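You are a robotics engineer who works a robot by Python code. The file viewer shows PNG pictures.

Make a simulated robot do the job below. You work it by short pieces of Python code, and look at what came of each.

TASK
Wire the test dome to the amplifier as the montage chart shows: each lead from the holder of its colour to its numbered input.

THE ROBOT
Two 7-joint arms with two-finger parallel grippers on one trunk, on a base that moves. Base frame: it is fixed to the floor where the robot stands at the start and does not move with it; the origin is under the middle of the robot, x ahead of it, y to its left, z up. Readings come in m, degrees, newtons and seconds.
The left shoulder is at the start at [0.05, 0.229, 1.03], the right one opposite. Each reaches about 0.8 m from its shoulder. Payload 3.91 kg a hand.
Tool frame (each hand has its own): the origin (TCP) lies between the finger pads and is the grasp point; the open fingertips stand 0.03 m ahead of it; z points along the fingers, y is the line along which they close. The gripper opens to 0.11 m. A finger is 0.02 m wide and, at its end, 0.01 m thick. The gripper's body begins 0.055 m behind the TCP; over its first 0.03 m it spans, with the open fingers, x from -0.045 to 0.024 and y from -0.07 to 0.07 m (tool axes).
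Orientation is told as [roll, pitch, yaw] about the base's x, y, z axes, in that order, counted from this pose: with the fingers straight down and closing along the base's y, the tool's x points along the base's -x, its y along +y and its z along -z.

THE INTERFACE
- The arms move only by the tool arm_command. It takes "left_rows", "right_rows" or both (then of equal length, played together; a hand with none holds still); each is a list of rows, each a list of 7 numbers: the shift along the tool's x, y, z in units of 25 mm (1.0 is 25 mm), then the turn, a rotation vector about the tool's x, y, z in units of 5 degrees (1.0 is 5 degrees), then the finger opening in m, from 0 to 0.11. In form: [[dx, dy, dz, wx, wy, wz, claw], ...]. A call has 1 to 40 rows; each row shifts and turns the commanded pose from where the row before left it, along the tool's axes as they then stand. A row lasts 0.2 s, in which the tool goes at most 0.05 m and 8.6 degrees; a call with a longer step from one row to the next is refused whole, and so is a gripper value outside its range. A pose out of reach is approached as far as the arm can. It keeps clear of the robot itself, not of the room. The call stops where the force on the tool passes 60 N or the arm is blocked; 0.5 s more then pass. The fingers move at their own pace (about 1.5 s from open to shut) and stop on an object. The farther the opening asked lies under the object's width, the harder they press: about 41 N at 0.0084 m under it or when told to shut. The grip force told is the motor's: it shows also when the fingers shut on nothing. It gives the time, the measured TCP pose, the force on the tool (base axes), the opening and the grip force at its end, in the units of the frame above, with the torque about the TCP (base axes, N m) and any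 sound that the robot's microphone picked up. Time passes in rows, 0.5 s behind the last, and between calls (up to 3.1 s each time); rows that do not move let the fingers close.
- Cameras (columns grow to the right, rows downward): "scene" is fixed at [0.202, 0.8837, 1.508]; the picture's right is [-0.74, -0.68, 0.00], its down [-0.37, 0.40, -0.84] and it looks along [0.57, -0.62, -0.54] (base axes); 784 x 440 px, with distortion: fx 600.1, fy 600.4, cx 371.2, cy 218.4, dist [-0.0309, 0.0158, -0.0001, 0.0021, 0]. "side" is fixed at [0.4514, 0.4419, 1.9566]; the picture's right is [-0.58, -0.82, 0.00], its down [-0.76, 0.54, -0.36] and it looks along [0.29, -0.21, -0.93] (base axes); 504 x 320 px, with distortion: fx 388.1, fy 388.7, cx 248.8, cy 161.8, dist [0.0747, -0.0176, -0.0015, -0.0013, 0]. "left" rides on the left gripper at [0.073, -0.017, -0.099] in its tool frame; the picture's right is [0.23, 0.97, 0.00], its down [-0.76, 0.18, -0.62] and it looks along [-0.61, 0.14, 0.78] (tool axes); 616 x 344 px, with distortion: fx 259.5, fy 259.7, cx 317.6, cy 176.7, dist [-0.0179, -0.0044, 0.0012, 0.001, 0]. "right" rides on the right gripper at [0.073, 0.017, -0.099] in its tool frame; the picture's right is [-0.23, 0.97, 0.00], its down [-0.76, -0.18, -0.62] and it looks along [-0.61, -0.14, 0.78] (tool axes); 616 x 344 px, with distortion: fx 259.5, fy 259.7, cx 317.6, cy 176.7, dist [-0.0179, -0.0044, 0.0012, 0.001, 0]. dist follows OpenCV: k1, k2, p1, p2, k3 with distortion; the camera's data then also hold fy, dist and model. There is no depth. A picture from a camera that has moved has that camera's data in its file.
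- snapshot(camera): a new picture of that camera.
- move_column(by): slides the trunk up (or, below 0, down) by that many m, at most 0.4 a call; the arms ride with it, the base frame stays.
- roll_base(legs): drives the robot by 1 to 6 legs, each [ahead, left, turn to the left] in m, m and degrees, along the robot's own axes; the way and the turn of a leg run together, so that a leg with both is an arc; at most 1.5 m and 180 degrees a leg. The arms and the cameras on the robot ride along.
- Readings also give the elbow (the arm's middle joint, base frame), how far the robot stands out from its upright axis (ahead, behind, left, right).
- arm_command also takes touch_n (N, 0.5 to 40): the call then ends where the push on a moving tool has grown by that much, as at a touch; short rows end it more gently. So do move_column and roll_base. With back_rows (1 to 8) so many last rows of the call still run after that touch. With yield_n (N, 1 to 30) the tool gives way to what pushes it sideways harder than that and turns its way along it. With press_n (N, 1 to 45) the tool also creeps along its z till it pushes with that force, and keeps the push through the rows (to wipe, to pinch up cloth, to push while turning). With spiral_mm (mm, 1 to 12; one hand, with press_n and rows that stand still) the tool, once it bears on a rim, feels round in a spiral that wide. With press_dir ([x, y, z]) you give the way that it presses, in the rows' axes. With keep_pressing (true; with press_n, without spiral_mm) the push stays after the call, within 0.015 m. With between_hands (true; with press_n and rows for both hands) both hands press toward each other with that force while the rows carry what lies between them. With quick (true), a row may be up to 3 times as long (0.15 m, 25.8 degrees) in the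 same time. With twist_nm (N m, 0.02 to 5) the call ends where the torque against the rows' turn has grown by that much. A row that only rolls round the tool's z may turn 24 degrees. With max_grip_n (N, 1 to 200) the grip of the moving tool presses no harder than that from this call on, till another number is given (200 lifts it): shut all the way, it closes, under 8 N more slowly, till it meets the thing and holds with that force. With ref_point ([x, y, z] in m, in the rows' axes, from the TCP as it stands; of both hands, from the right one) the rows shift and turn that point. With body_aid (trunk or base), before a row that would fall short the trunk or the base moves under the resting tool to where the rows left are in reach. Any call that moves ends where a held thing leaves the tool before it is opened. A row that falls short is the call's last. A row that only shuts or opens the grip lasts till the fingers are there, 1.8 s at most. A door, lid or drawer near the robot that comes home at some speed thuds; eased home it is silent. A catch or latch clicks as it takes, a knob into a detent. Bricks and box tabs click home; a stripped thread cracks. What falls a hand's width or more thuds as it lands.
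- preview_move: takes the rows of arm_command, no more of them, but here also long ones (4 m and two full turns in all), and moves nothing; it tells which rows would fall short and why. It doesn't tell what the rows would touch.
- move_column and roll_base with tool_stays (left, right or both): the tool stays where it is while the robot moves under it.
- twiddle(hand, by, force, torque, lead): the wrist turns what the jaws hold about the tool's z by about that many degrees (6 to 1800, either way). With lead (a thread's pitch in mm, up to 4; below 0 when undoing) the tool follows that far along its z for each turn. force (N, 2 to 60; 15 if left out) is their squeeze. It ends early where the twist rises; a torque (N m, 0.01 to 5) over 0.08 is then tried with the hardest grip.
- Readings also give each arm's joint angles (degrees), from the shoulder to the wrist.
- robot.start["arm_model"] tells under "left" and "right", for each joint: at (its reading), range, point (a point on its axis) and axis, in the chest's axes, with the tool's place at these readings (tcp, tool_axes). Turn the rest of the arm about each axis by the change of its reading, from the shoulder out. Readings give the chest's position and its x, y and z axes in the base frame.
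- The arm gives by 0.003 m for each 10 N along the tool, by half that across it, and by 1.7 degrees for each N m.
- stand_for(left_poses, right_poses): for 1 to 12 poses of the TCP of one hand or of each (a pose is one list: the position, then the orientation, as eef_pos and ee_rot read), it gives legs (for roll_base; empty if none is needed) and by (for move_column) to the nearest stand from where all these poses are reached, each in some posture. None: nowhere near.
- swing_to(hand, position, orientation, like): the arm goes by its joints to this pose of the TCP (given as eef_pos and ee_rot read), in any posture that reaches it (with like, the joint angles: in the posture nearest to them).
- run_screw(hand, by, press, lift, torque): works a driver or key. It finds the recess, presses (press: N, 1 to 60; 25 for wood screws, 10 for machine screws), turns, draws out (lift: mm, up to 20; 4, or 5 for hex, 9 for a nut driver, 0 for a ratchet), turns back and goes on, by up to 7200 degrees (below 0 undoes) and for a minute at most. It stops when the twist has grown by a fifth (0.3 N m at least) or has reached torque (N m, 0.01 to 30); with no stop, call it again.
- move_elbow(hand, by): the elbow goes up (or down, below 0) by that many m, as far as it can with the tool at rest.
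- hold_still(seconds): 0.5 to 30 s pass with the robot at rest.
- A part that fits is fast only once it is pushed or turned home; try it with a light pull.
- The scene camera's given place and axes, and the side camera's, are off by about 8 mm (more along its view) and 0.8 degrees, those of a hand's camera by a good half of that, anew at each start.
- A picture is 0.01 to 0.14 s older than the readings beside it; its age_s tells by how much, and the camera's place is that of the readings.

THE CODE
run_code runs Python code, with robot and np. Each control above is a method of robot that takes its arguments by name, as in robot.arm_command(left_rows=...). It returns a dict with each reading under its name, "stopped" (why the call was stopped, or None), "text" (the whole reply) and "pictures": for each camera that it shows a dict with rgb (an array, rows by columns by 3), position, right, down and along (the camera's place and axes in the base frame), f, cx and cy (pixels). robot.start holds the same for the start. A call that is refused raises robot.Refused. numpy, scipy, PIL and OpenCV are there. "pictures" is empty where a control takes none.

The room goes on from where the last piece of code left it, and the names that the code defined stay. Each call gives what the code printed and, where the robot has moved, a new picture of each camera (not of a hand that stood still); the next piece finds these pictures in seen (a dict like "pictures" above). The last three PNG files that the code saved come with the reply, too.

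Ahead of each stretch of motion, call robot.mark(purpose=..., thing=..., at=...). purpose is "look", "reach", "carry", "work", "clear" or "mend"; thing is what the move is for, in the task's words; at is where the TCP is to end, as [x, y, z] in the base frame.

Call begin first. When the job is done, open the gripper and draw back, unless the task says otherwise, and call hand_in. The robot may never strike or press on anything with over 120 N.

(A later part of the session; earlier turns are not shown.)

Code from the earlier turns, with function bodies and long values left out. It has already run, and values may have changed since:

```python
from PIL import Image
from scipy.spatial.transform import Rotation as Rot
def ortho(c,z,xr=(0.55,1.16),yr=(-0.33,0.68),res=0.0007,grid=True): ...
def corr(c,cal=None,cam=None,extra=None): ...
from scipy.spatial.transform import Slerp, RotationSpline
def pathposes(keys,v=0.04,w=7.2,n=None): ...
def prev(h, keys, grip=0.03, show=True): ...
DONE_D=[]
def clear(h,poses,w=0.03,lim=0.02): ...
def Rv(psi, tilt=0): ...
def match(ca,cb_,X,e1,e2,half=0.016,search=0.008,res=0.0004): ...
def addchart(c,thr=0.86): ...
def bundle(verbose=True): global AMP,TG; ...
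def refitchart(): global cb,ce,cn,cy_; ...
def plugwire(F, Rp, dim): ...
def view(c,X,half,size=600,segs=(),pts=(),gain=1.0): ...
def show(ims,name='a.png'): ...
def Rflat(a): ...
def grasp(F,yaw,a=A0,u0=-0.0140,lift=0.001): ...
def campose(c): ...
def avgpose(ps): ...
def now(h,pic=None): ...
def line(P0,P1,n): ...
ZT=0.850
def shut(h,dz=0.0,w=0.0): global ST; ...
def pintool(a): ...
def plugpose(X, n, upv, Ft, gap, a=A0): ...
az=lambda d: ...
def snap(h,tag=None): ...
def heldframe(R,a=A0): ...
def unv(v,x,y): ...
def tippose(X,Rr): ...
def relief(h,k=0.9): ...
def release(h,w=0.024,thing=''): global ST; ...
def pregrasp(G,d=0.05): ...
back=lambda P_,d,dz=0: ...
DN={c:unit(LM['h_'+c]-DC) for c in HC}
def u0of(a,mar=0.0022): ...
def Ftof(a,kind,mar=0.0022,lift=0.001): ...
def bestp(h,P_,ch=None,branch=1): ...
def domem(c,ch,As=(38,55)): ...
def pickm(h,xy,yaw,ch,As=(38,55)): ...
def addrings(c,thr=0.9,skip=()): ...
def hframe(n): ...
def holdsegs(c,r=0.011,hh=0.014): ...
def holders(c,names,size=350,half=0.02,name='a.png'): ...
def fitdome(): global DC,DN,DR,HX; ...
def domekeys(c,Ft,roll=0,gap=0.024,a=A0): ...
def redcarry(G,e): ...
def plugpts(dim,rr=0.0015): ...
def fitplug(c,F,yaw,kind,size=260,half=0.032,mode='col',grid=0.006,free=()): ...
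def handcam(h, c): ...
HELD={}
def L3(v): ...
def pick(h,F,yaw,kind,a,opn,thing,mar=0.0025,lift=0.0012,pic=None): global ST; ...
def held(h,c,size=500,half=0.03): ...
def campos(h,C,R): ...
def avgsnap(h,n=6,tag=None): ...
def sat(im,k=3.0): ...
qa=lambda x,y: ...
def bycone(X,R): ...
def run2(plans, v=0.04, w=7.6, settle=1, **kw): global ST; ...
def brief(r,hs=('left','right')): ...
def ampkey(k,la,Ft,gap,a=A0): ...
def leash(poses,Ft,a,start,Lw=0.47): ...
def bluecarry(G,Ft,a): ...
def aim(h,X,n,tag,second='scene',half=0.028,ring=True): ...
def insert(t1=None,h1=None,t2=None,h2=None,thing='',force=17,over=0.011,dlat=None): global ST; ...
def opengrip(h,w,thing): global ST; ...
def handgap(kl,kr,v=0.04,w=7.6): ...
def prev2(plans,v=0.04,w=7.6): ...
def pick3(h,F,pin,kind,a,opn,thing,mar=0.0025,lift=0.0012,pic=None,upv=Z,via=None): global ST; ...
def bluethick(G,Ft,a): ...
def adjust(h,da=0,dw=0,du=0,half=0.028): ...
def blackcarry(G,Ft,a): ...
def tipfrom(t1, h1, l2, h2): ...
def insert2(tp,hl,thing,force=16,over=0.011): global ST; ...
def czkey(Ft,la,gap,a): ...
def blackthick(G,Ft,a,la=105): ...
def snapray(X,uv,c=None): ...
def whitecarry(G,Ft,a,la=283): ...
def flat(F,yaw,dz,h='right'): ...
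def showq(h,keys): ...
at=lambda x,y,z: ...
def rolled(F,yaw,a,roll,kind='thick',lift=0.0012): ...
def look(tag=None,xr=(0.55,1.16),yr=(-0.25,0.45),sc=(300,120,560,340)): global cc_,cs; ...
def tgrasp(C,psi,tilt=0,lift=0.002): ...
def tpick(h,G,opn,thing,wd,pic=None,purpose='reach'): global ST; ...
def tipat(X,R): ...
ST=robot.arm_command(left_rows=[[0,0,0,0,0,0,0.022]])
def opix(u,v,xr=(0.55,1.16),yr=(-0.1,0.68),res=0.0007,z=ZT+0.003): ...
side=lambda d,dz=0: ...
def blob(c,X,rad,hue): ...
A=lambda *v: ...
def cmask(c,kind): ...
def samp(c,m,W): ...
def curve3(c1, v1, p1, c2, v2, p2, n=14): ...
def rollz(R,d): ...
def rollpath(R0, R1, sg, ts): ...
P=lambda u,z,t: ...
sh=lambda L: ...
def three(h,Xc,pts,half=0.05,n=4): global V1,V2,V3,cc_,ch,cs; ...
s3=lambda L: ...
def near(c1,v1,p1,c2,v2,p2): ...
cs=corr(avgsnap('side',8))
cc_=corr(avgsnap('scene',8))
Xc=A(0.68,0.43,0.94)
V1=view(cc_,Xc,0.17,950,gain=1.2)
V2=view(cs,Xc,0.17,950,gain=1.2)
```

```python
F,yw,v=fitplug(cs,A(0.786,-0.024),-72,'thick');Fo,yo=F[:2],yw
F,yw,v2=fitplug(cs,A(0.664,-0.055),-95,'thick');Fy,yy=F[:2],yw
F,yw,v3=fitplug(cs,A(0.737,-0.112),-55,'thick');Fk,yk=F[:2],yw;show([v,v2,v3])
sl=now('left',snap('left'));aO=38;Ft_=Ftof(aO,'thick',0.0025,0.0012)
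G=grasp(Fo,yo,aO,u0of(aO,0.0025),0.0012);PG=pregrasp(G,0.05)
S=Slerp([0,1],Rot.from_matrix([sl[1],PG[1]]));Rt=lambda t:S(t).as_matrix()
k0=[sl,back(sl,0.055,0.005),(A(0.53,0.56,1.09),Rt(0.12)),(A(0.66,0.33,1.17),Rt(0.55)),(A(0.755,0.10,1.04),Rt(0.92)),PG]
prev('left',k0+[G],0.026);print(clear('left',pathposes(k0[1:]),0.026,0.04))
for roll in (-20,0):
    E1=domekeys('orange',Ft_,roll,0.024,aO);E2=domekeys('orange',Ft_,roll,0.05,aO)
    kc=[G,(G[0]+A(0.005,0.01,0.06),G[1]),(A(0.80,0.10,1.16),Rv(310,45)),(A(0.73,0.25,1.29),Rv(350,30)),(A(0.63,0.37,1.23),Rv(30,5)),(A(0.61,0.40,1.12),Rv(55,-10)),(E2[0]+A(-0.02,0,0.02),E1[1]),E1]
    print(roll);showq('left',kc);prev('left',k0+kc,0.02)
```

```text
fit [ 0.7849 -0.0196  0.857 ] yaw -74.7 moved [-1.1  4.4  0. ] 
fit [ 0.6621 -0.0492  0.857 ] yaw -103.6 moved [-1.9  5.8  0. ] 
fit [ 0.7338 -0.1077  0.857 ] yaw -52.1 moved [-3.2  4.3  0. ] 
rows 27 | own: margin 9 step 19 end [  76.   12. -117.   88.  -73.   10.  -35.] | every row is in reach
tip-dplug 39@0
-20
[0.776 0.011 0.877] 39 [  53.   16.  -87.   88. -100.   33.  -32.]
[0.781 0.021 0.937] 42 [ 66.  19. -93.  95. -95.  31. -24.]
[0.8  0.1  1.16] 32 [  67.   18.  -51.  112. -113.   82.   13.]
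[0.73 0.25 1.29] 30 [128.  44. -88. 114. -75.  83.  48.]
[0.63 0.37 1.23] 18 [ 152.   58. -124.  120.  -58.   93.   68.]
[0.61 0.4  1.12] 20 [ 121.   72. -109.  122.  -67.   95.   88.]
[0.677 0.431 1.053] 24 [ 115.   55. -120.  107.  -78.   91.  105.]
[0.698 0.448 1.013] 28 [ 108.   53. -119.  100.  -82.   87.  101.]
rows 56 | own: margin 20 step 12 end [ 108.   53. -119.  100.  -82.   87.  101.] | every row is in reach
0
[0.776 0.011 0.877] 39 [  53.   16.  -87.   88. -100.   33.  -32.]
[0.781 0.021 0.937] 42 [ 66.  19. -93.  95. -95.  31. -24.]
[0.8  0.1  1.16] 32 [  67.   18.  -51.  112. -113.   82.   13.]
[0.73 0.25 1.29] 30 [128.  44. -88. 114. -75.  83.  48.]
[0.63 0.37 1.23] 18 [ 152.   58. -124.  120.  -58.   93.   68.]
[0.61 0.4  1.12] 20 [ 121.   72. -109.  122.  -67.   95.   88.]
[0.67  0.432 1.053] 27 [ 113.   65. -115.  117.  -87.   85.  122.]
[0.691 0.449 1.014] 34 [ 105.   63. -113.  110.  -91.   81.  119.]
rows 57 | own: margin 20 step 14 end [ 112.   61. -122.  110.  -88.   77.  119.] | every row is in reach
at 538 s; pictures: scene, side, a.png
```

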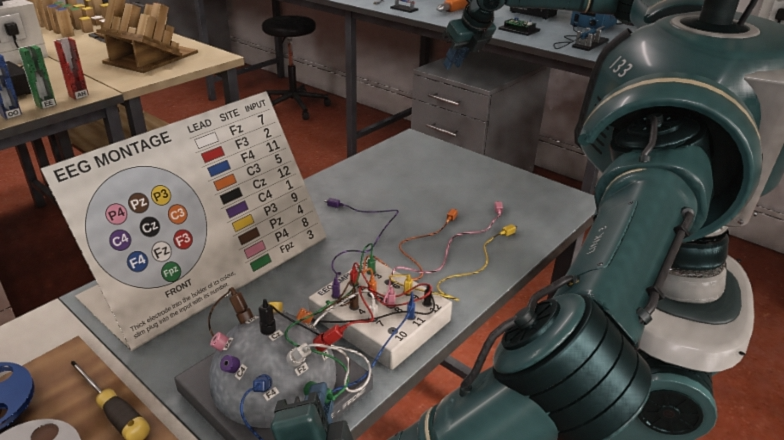

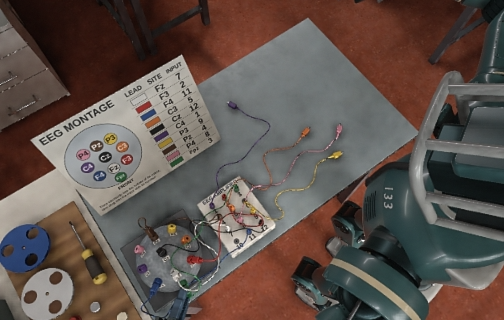

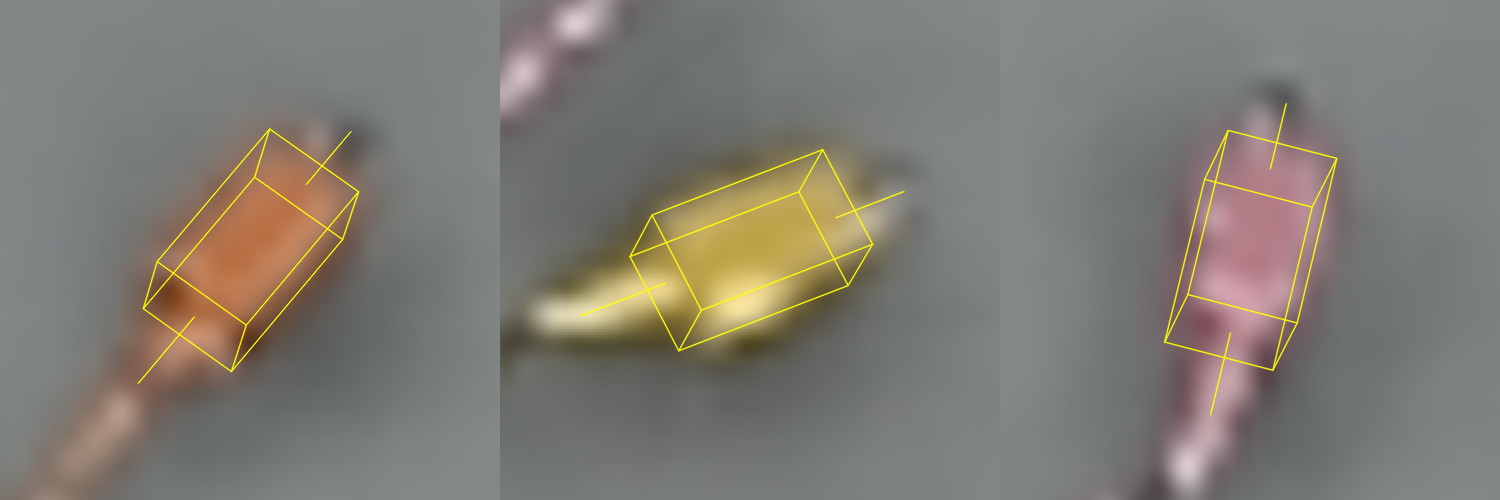

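```python
aO=42;G=grasp(Fo,yo,aO,u0of(aO,0.0025),0.0012);PG=pregrasp(G,0.05)
opengrip('left',0.023,'thick electrode of the green lead')
sl=now('left',snap('left'))
S=Slerp([0,1],Rot.from_matrix([sl[1],PG[1]]));Rt=lambda t:S(t).as_matrix()
k0=[sl,back(sl,0.055,0.005),(A(0.525,0.57,1.09),Rt(0.10)),(A(0.66,0.33,1.18),Rt(0.55)),(A(0.755,0.10,1.04),Rt(0.92)),PG]
if prev('left',k0+[G],0.026):
    run2({'left':(k0[:2],0.023)},v=0.018,settle=0)
    robot.mark(purpose='reach',thing='thick electrode of the orange lead',at=L3(G[0]))
    run2({'left':(k0[1:],((0,1),(0.023,0.027)))},v=0.04,settle=2);print(ST['left_elbow'])
    c=avgsnap('left',4);seen['left']=c;ch=handcam('left',c)
    F2,yw2,v2=fitplug(ch,Fo,yo,'thick');show([v2,view(ch,np.r_[Fo,0.855],0.06,500,gain=1.2)])
```

```text
t 538.3 stop:  heard: None
  left [0.5712, 0.5645, 0.9387] F [-0.2, 0.3, 0.0] w 0.0228 q [69, 86, -118, 73, 7, 75, -27]
rows 27 | own: margin 22 step 18 end [  52.   15.  -84.   89. -106.   40.  -27.] | every row is in reach
t 539.9 stop:  heard: None
  left [0.5374, 0.6086, 0.9591] F [-0.2, 0.2, -0.2] w 0.0228 q [69, 88, -117, 65, 6, 85, -25]
left off [-0.1  3.2 -0.1] 0.09 rows 6
t 545.3 stop:  heard: None
  left [0.7702, 0.0295, 0.9262] F [0.4, 1.0, -0.8] w 0.0267 q [77, 17, -108, 97, -92, 22, -16]
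left off [-1.9  2.1 -2.2] 0.11 rows 26
[0.6119, 0.415, 1.1619]
fit [ 0.7854 -0.0199  0.857 ] yaw -74.5 moved [ 0.5 -0.3  0. ]
at 545 s; pictures: scene, left, side, a.png
```

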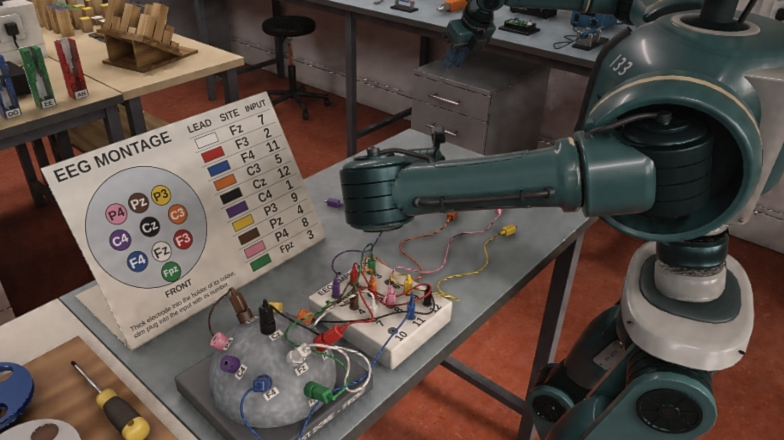

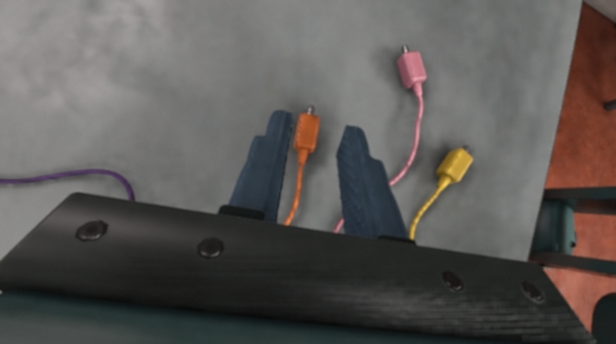

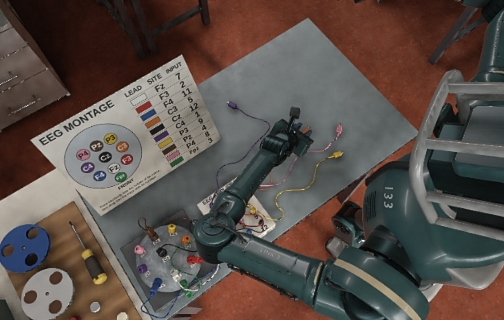

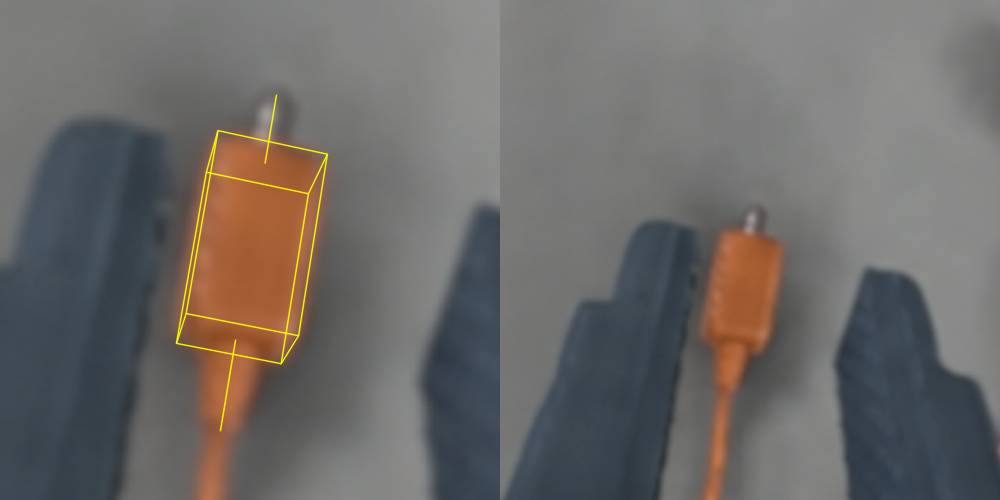

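```python
ok=pick('left',F2[:2],yw2,'thick',aO,0.027,'thick electrode of the orange lead',pic=c);print(ok,ST['left_elbow'])
if ok:
    H=HELD['left'];s=now('left',snap('left'))
    E1=domekeys('orange',H['Ft'],-8,0.024,H['a']);E2=domekeys('orange',H['Ft'],-8,0.05,H['a'])
    kc=[s,(s[0]+A(0.01,0.01,0.06),s[1]),(A(0.83,0.10,1.16),Rv(310,45)),(A(0.77,0.24,1.31),Rv(345,32))]
    kd=[kc[-1],(A(0.64,0.36,1.25),Rv(25,8)),(A(0.61,0.40,1.12),Rv(55,-10)),(E2[0]+A(-0.02,0,0.02),E1[1]),E1]
    if prev('left',kc+kd[1:],0.0):
        robot.mark(purpose='carry',thing='thick electrode of the orange lead to holder C3',at=L3(E1[0]))
        run2({'left':(kc,0.0)},v=0.028,settle=1)
        look(sc=(260,100,560,380))
```

```text
clear: tip-table 1@6
t 547.8 stop:  heard: None
  left [0.7769, 0.0109, 0.8792] F [-0.1, 0.1, -0.5] w 0.0135 q [72, 12, -110, 88, -91, 19, -21]
Ft [ 4.8 -0.1 37.6] planned [ 5.   0.  37.5] a 42.0
True [0.6155, 0.3903, 1.131]
rows 32 | own: margin 19 step 8 end [ 110.   59. -120.  104.  -82.   80.  108.] | every row is in reach
t 552.4 stop:  heard: None
  left [0.768, 0.2407, 1.3109] F [-0.2, -0.1, -0.1] w 0.0135 q [133, 38, -96, 104, -71, 75, 37]
left off [-2.   0.7  0.9] 0.26 rows 22
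at 552 s; pictures: scene, left, side, o.png, s.png
```

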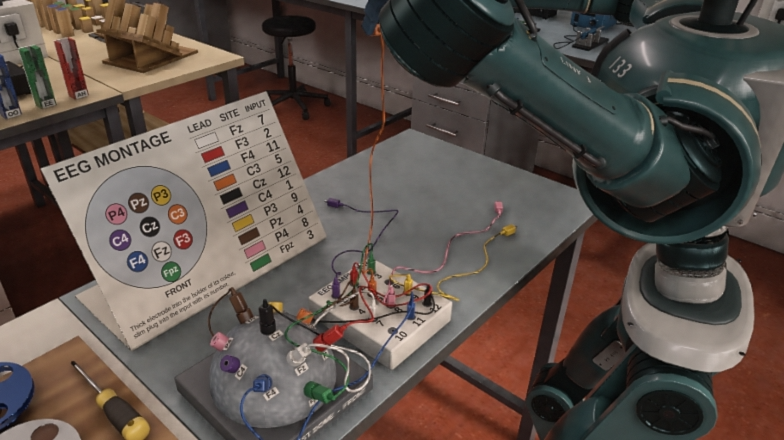

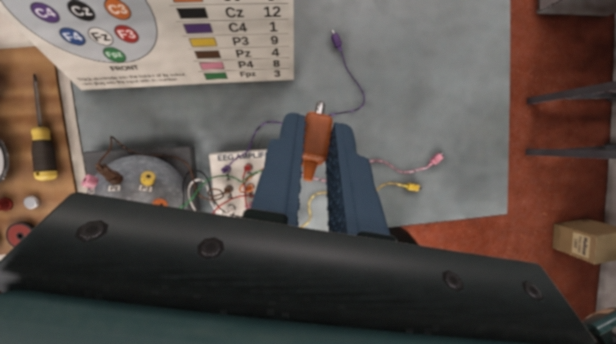

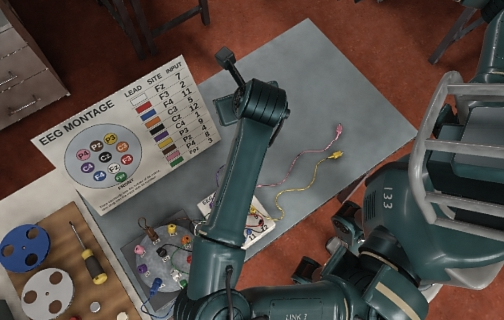

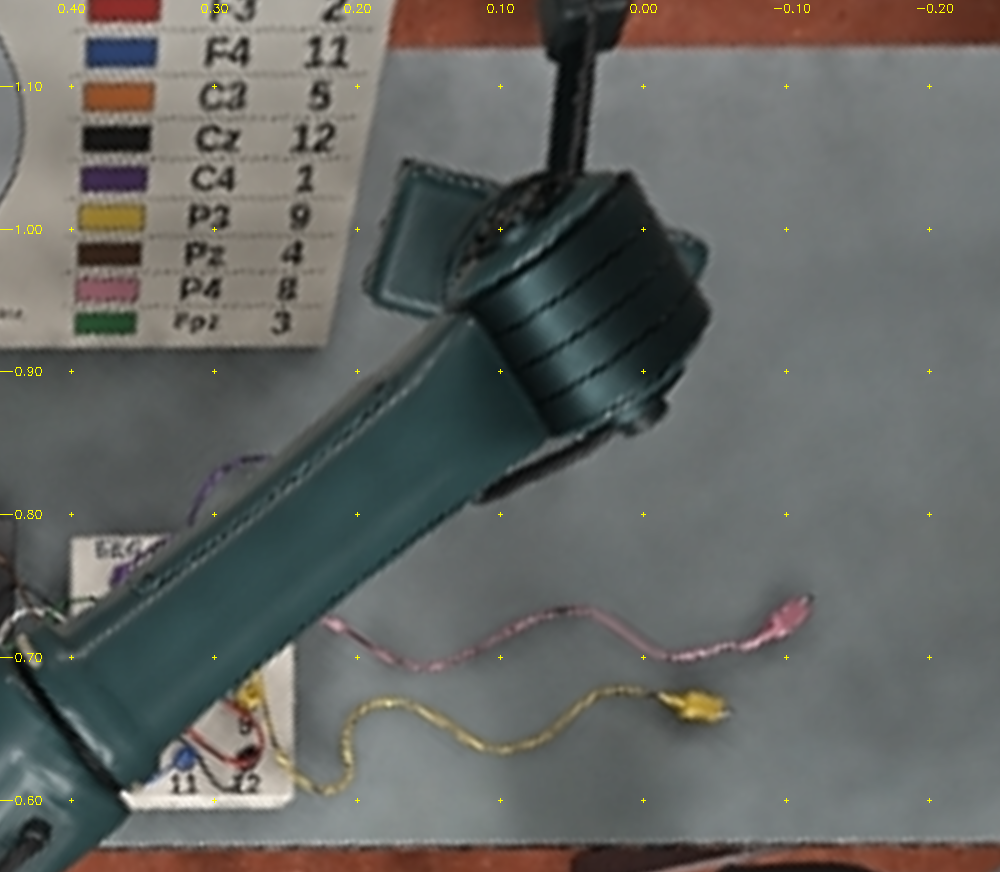

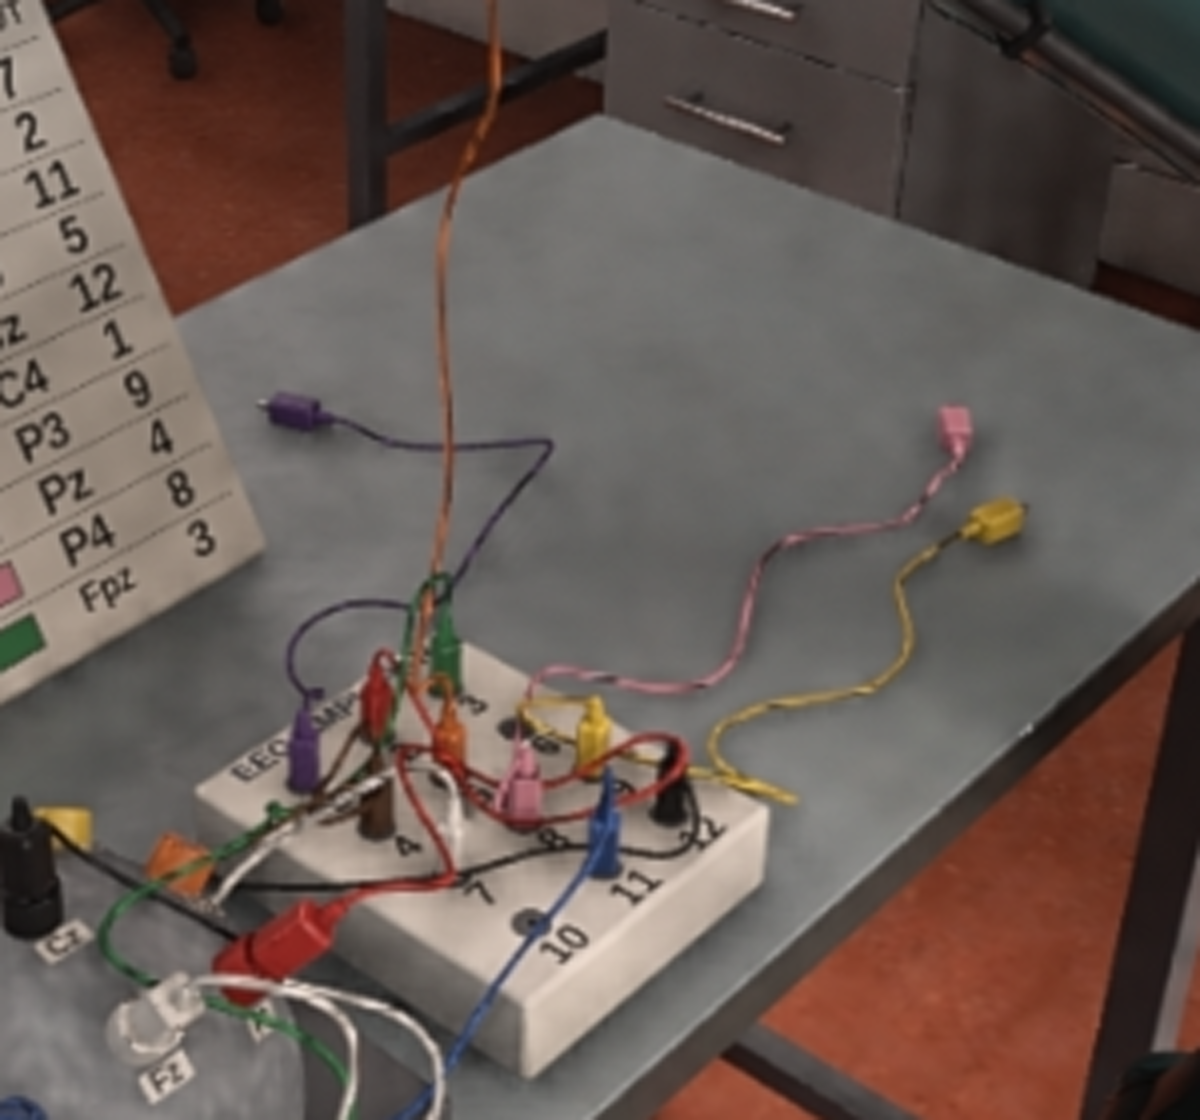

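```python
kd[0]=now('left',snap('left'))
kd=[kd[0],(A(0.64,0.36,1.26),Rv(25,8)),(A(0.61,0.40,1.13),Rv(55,-10)),(E2[0]+A(-0.015,0,0.015),E1[1]),E1]
print(clear('left',pathposes(kd),0.014,0.03))
if prev('left',kd,0.0):
    run2({'left':(kd,0.0)},v=0.024,settle=2)
    seen['left']=avgsnap('left',4);aim('left',HX['orange'],DN['orange'],'oC',second='scene',ring=False)
    look(sc=(200,200,480,440))
```

```text
tip-hold 27@18
rows 19 | own: margin 18 step 7 end [ 110.   59. -120.  104.  -81.   80.  108.] | every row is in reach
t 557.8 stop:  heard: None
  left [0.6953, 0.4499, 1.0153] F [0.0, -0.5, 0.1] w 0.0135 q [112, 57, -123, 103, -80, 78, 108]
left off [ 1.6 -0.7  1. ] 0.33 rows 25
tip-hole [  1.8 -10.3  11.5] along 15.4 tilt 0.3
at 558 s; pictures: scene, left, side, a.png, o.png, s.png
```

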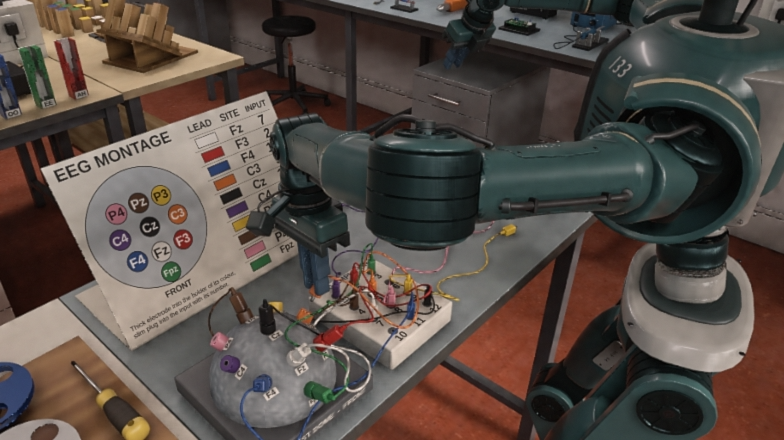

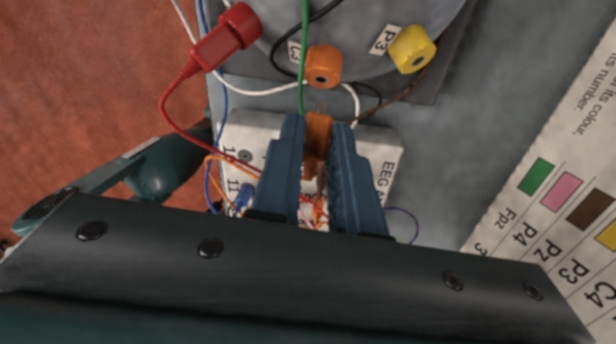

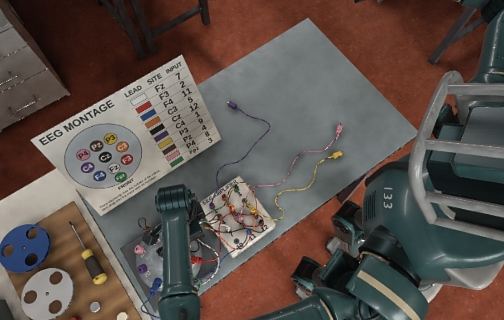

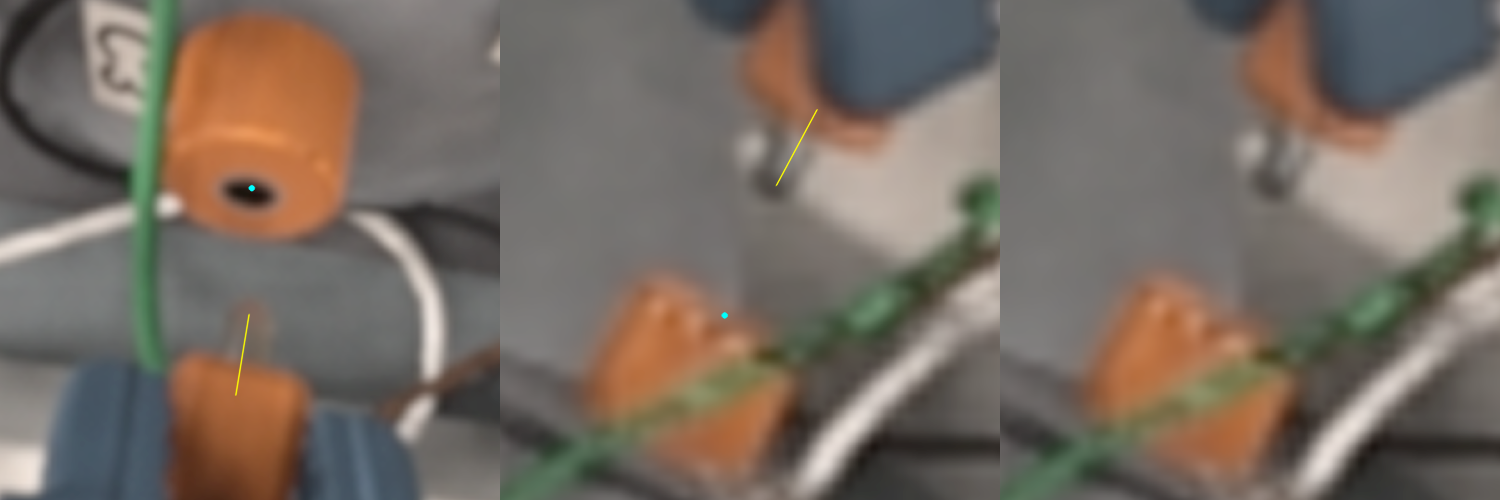

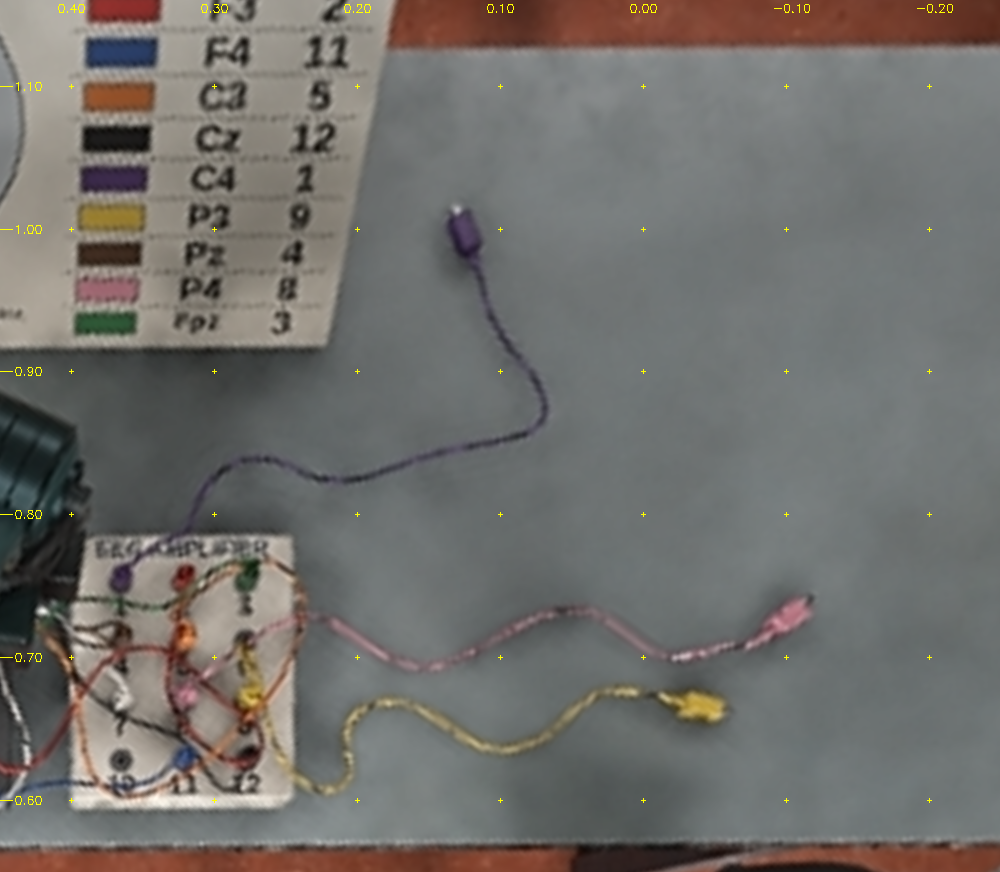

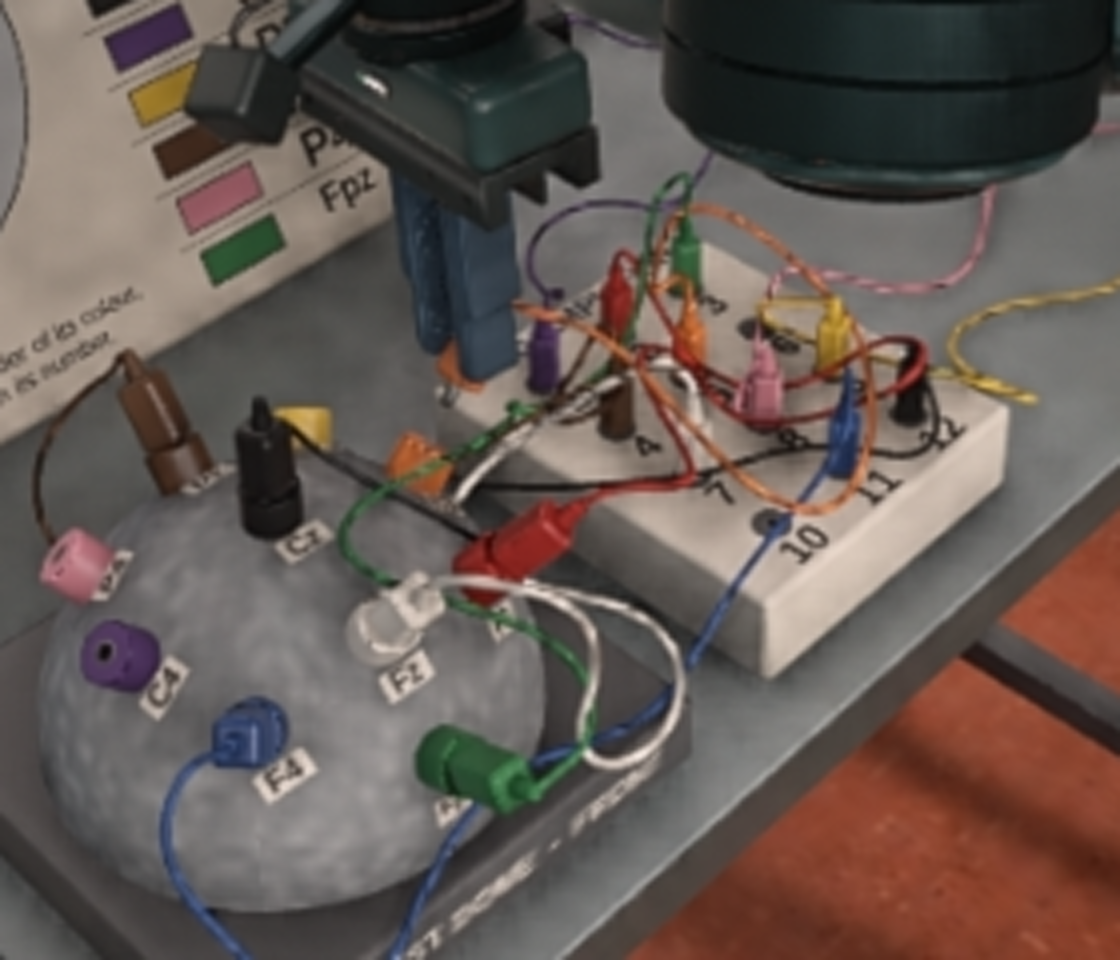

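```python
print(insert((249,312),(249,191),thing='thick electrode of the orange lead into holder C3',force=16))
```

```text
tip vs model [ 0.   0.2 -0.1] hole vs map [-0.2 -0.4  0.1]
shift [-2.2 -0.3 -0.3] gap 14.9
t 561.2 stop: stopped in row 15 (left hand): the force on the tool changed by as much as was asked; the  heard: snap
  left [0.6933, 0.4658, 0.9971] F [1.9, -4.8, 1.5] w 0.0135 q [108, 59, -122, 101, -81, 77, 104]
depth 9.1 side [ 0.4 -0.5 -0.5]
snap
at 561 s; pictures: scene, left, side, a.png
```

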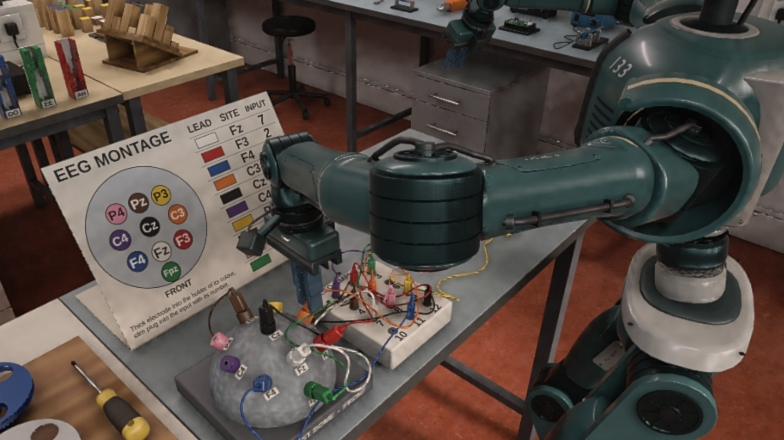

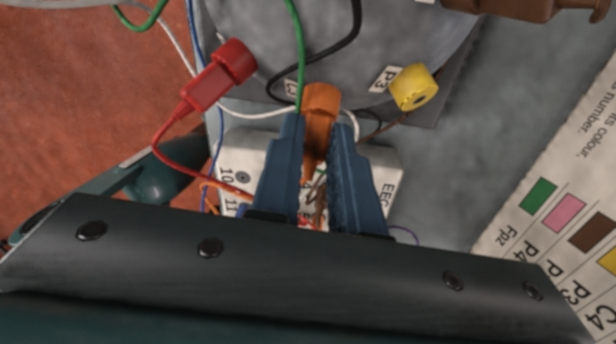

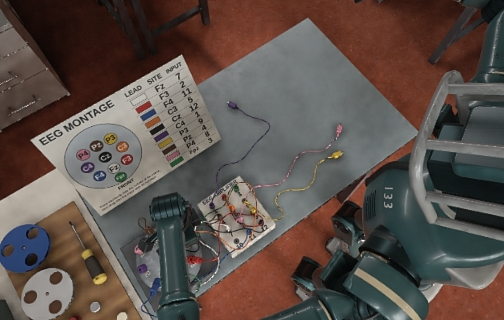

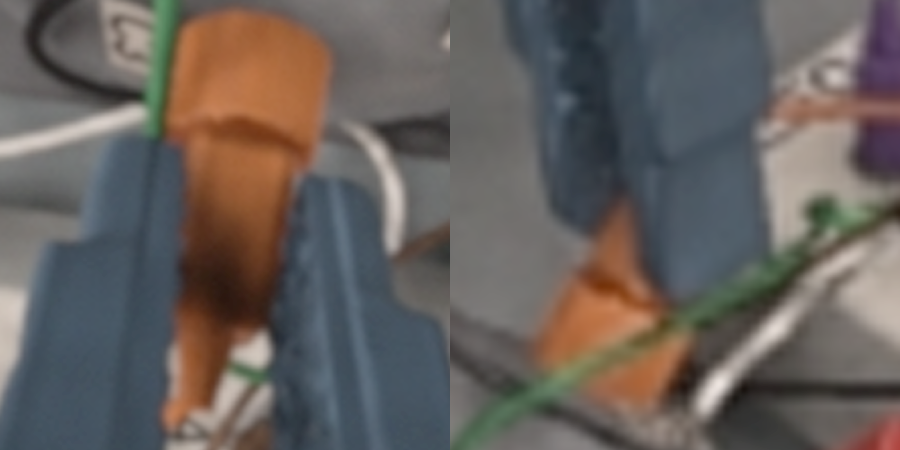

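```python
DONE_D.append('orange')
sl=now('left',snap('left'));aY=42;Ft_=Ftof(aY,'thick',0.0025,0.0012)
G=grasp(Fy,yy,aY,u0of(aY,0.0025),0.0012);PG=pregrasp(G,0.05)
k0=[sl,back(sl,0.05,0.005),(A(0.71,0.37,1.12),Rv(40,8)),(A(0.71,0.20,1.12),Rv(335,25)),(A(0.68,0.05,1.02),Rv(275,42)),PG]
showq('left',k0+[G]);prev('left',k0+[G],0.026);print(clear('left',pathposes(k0[1:]+[G]),0.026,0.04))
for roll in (-30,-20,-10):
    E1=domekeys('yellow',Ft_,roll,0.024,aY);E2=domekeys('yellow',Ft_,roll,0.05,aY)
    kc=[G,(G[0]+A(0.005,0.01,0.06),G[1]),(A(0.69,0.07,1.14),Rv(280,45)),(A(0.71,0.22,1.31),Rv(335,32)),(A(0.655,0.36,1.26),Rv(25,8)),(A(0.67,0.40,1.13),Rv(65,-10)),(E2[0]+A(-0.01,0,0.02),E1[1]),E1]
    print(roll);prev('left',k0+kc,0.02);print(clear('left',pathposes(kc),0.014,0.03),'|',clear('left',[domekeys('yellow',Ft_,roll,0.0,aY)],0.024,0.03))
showq('left',kc)
```

```text
[0.694 0.466 0.997] 33 [ 103.   61. -114.  102.  -85.   81.  105.]
[0.698 0.466 1.052] 29 [ 111.   60. -115.  102.  -79.   86.  105.]
[0.71 0.37 1.12] 29 [ 123.   52. -114.  115.  -79.   83.   83.]
[0.71 0.2  1.12] 14 [  78.   37.  -63.  130. -104.   95.   46.]
[0.68 0.05 1.02] 23 [  40.   16.  -53.  121. -113.   85.  -21.]
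[ 0.674 -0.002  0.928] 40 [ 58.  17. -87. 102. -88.  52. -48.]
[ 0.669 -0.019  0.878] 37 [ 52.  14. -88.  95. -92.  51. -52.]
rows 32 | own: margin 14 step 12 end [ 54.  14. -91.  95. -90.  48. -52.] | every row is in reach
tip-table 1@30 fing-table 17@30 body-table 31@30
-30
rows 68 | own: margin 14 step 14 end [ 102.   38. -124.   64.  -60.   91.  114.] | every row is in reach
tip-table 20@0 tip-hold 27@38 | tip-hold 8@0 tip-dome 16@0 fing-dplug 18@0 tip-dplug 25@0
-20
rows 69 | own: margin 14 step 14 end [ 104.   43. -121.   73.  -66.   85.  127.] | every row is in reach
tip-table 20@0 tip-hold 27@39 | tip-hold 8@0 fing-dplug 15@0 tip-dome 16@0 tip-dplug 22@0
-10
rows 70 | own: margin 14 step 14 end [ 105.   47. -119.   82.  -74.   81.  140.] | every row is in reach
tip-table 20@0 tip-hold 27@40 | tip-hold 8@0 fing-dplug 15@0 tip-dome 16@0 tip-dplug 22@0
[ 0.669 -0.019  0.878] 37 [ 52.  14. -88.  95. -92.  51. -52.]
[ 0.674 -0.009  0.938] 39 [ 59.  16. -87. 102. -88.  53. -46.]
[0.69 0.07 1.14] 21 [  53.   13.  -42.  123. -102.   94.   -7.]
[0.71 0.22 1.31] 29 [122.  43. -77. 115. -72.  84.  38.]
[0.655 0.36  1.26 ] 20 [ 149.   53. -116.  114.  -58.   95.   63.]
[0.67 0.4  1.13] 26 [ 125.   62. -116.  110.  -63.   89.   93.]
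[0.765 0.46  1.047] 29 [ 109.   46. -118.   83.  -71.   85.  142.]
[0.763 0.473 1.009] 29 [  98.   49. -108.   82.  -79.   86.  141.]
at 561 s; pictures: scene, side
```

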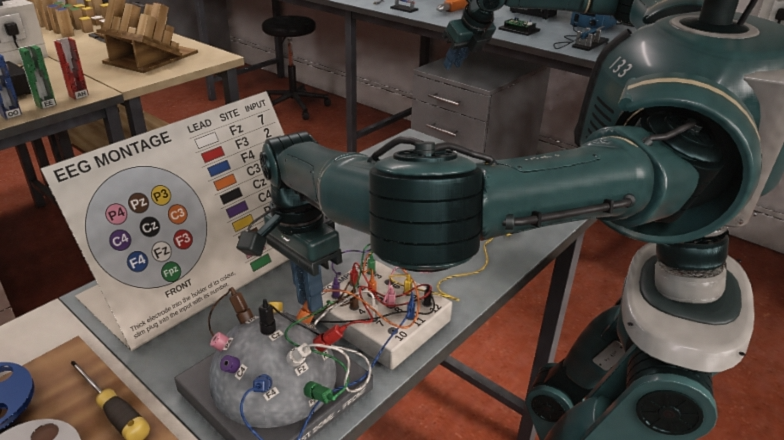

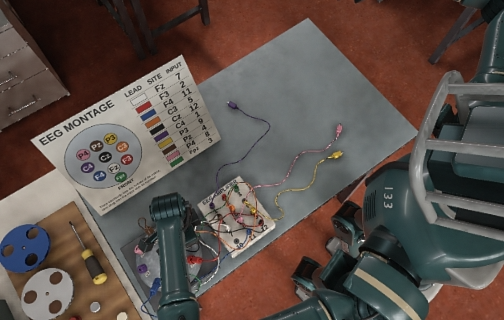

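```python
opengrip('left',0.022,'thick electrode of the orange lead')
sl=now('left',snap('left'))
k0=[sl,back(sl,0.05,0.005),(A(0.745,0.37,1.11),Rv(40,6)),(A(0.765,0.20,1.10),Rv(335,20)),(A(0.71,0.05,1.01),Rv(275,38)),PG]
if prev('left',k0+[G],0.026):
    run2({'left':(k0[:2],0.022)},v=0.018,settle=0)
    robot.mark(purpose='reach',thing='thick electrode of the yellow lead',at=L3(G[0]))
    run2({'left':(k0[1:],((0,1),(0.022,0.028)))},v=0.04,settle=2);print(ST['left_elbow'])
    c=avgsnap('left',4);seen['left']=c;ch=handcam('left',c)
    F2,yw2,v2=fitplug(ch,Fy,yy,'thick');show([v2,view(ch,np.r_[Fy,0.855],0.06,500,gain=1.2)])
```

```text
t 561.9 stop:  heard: None
  left [0.693, 0.4663, 0.9963] F [-0.2, -0.1, 0.8] w 0.0218 q [108, 59, -122, 102, -82, 77, 105]
rows 32 | own: margin 26 step 11 end [ 59.  14. -96.  95. -85.  44. -53.] | every row is in reach
t 563.4 stop:  heard: None
  left [0.6976, 0.4661, 1.0525] F [0.2, 0.1, -0.2] w 0.0218 q [113, 59, -118, 101, -78, 85, 104]
left off [0.3 0.2 1.7] 0.08 rows 6
t 569.8 stop:  heard: None
  left [0.6719, -0.0019, 0.9308] F [0.2, -0.2, 0.1] w 0.0279 q [69, 16, -100, 101, -77, 40, -50]
left off [-1.6 -0.1  2.4] 0.5 rows 30
[0.5989, 0.4104, 1.1211]
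fit [ 0.6617 -0.0509  0.857 ] yaw -104.3 moved [-0.3 -1.7  0. ]
at 570 s; pictures: scene, left, side, a.png
```

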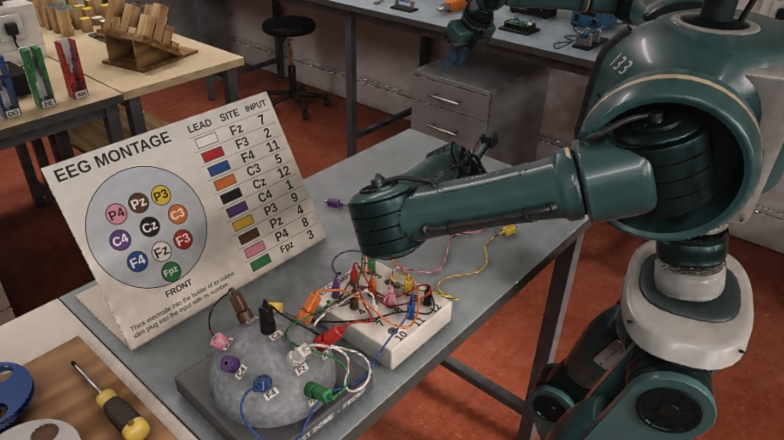

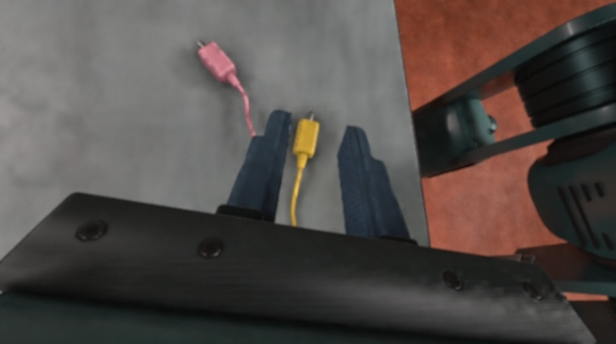

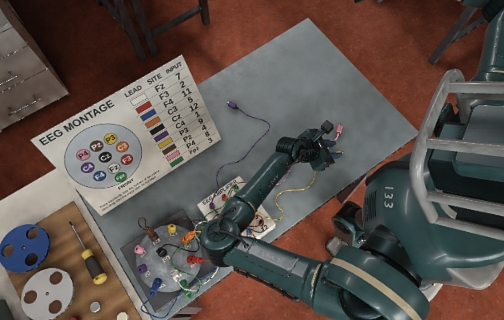

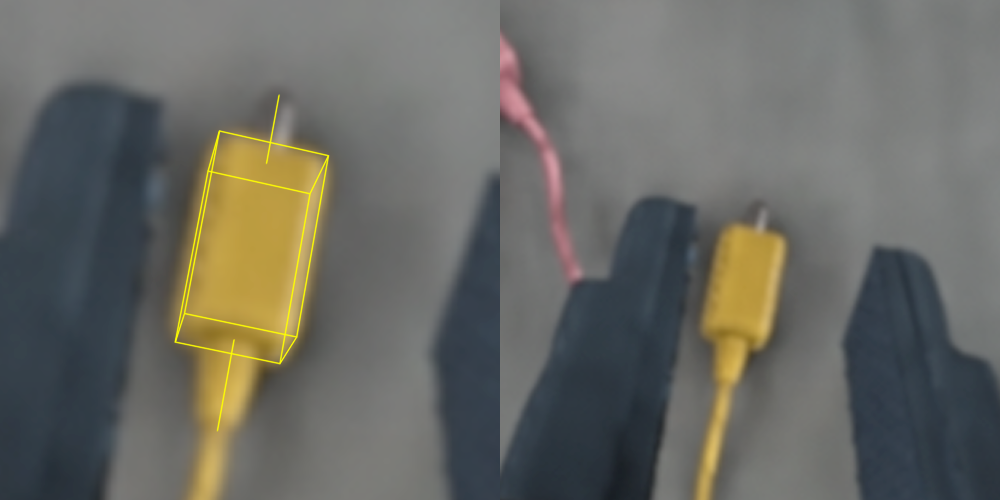

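```python
ok=pick('left',F2[:2],yw2,'thick',aY,0.027,'thick electrode of the yellow lead',pic=c);print(ok,ST['left_elbow'])
if ok:
    H=HELD['left'];s=now('left',snap('left'))
    E1=domekeys('yellow',H['Ft'],-20,0.024,H['a']);E2=domekeys('yellow',H['Ft'],-20,0.05,H['a'])
    kc=[s,(s[0]+A(0.01,0.012,0.06),s[1]),(A(0.72,0.07,1.14),Rv(280,42)),(A(0.72,0.20,1.29),Rv(330,32))]
    kd=[kc[-1],(A(0.655,0.36,1.26),Rv(25,8)),(A(0.67,0.40,1.13),Rv(65,-10)),(E2[0]+A(-0.01,0,0.02),E1[1]),E1]
    if prev('left',kc+kd[1:],0.0):
        robot.mark(purpose='carry',thing='thick electrode of the yellow lead to holder P3',at=L3(E1[0]))
        run2({'left':(kc,0.0)},v=0.028,settle=1)
        look(sc=(260,100,560,380))
```

```text
clear: tip-table 1@6
t 572.2 stop:  heard: None
  left [0.6707, -0.0201, 0.8798] F [-0.2, -1.1, -0.4] w 0.014 q [63, 12, -102, 93, -78, 39, -55]
Ft [ 4.9  1.  38.4] planned [ 5.   0.  37.5] a 42.4
True [0.5976, 0.3838, 1.0909]
rows 40 | own: margin 20 step 8 end [ 104.   43. -122.   73.  -66.   84.  126.] | every row is in reach
t 576.6 stop:  heard: None
  left [0.719, 0.2022, 1.2896] F [-0.5, -0.2, 0.2] w 0.0135 q [129, 42, -89, 115, -67, 73, 31]
left off [-1.   2.2 -0.4] 0.51 rows 21
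at 577 s; pictures: scene, left, side, o.png, s.png
```

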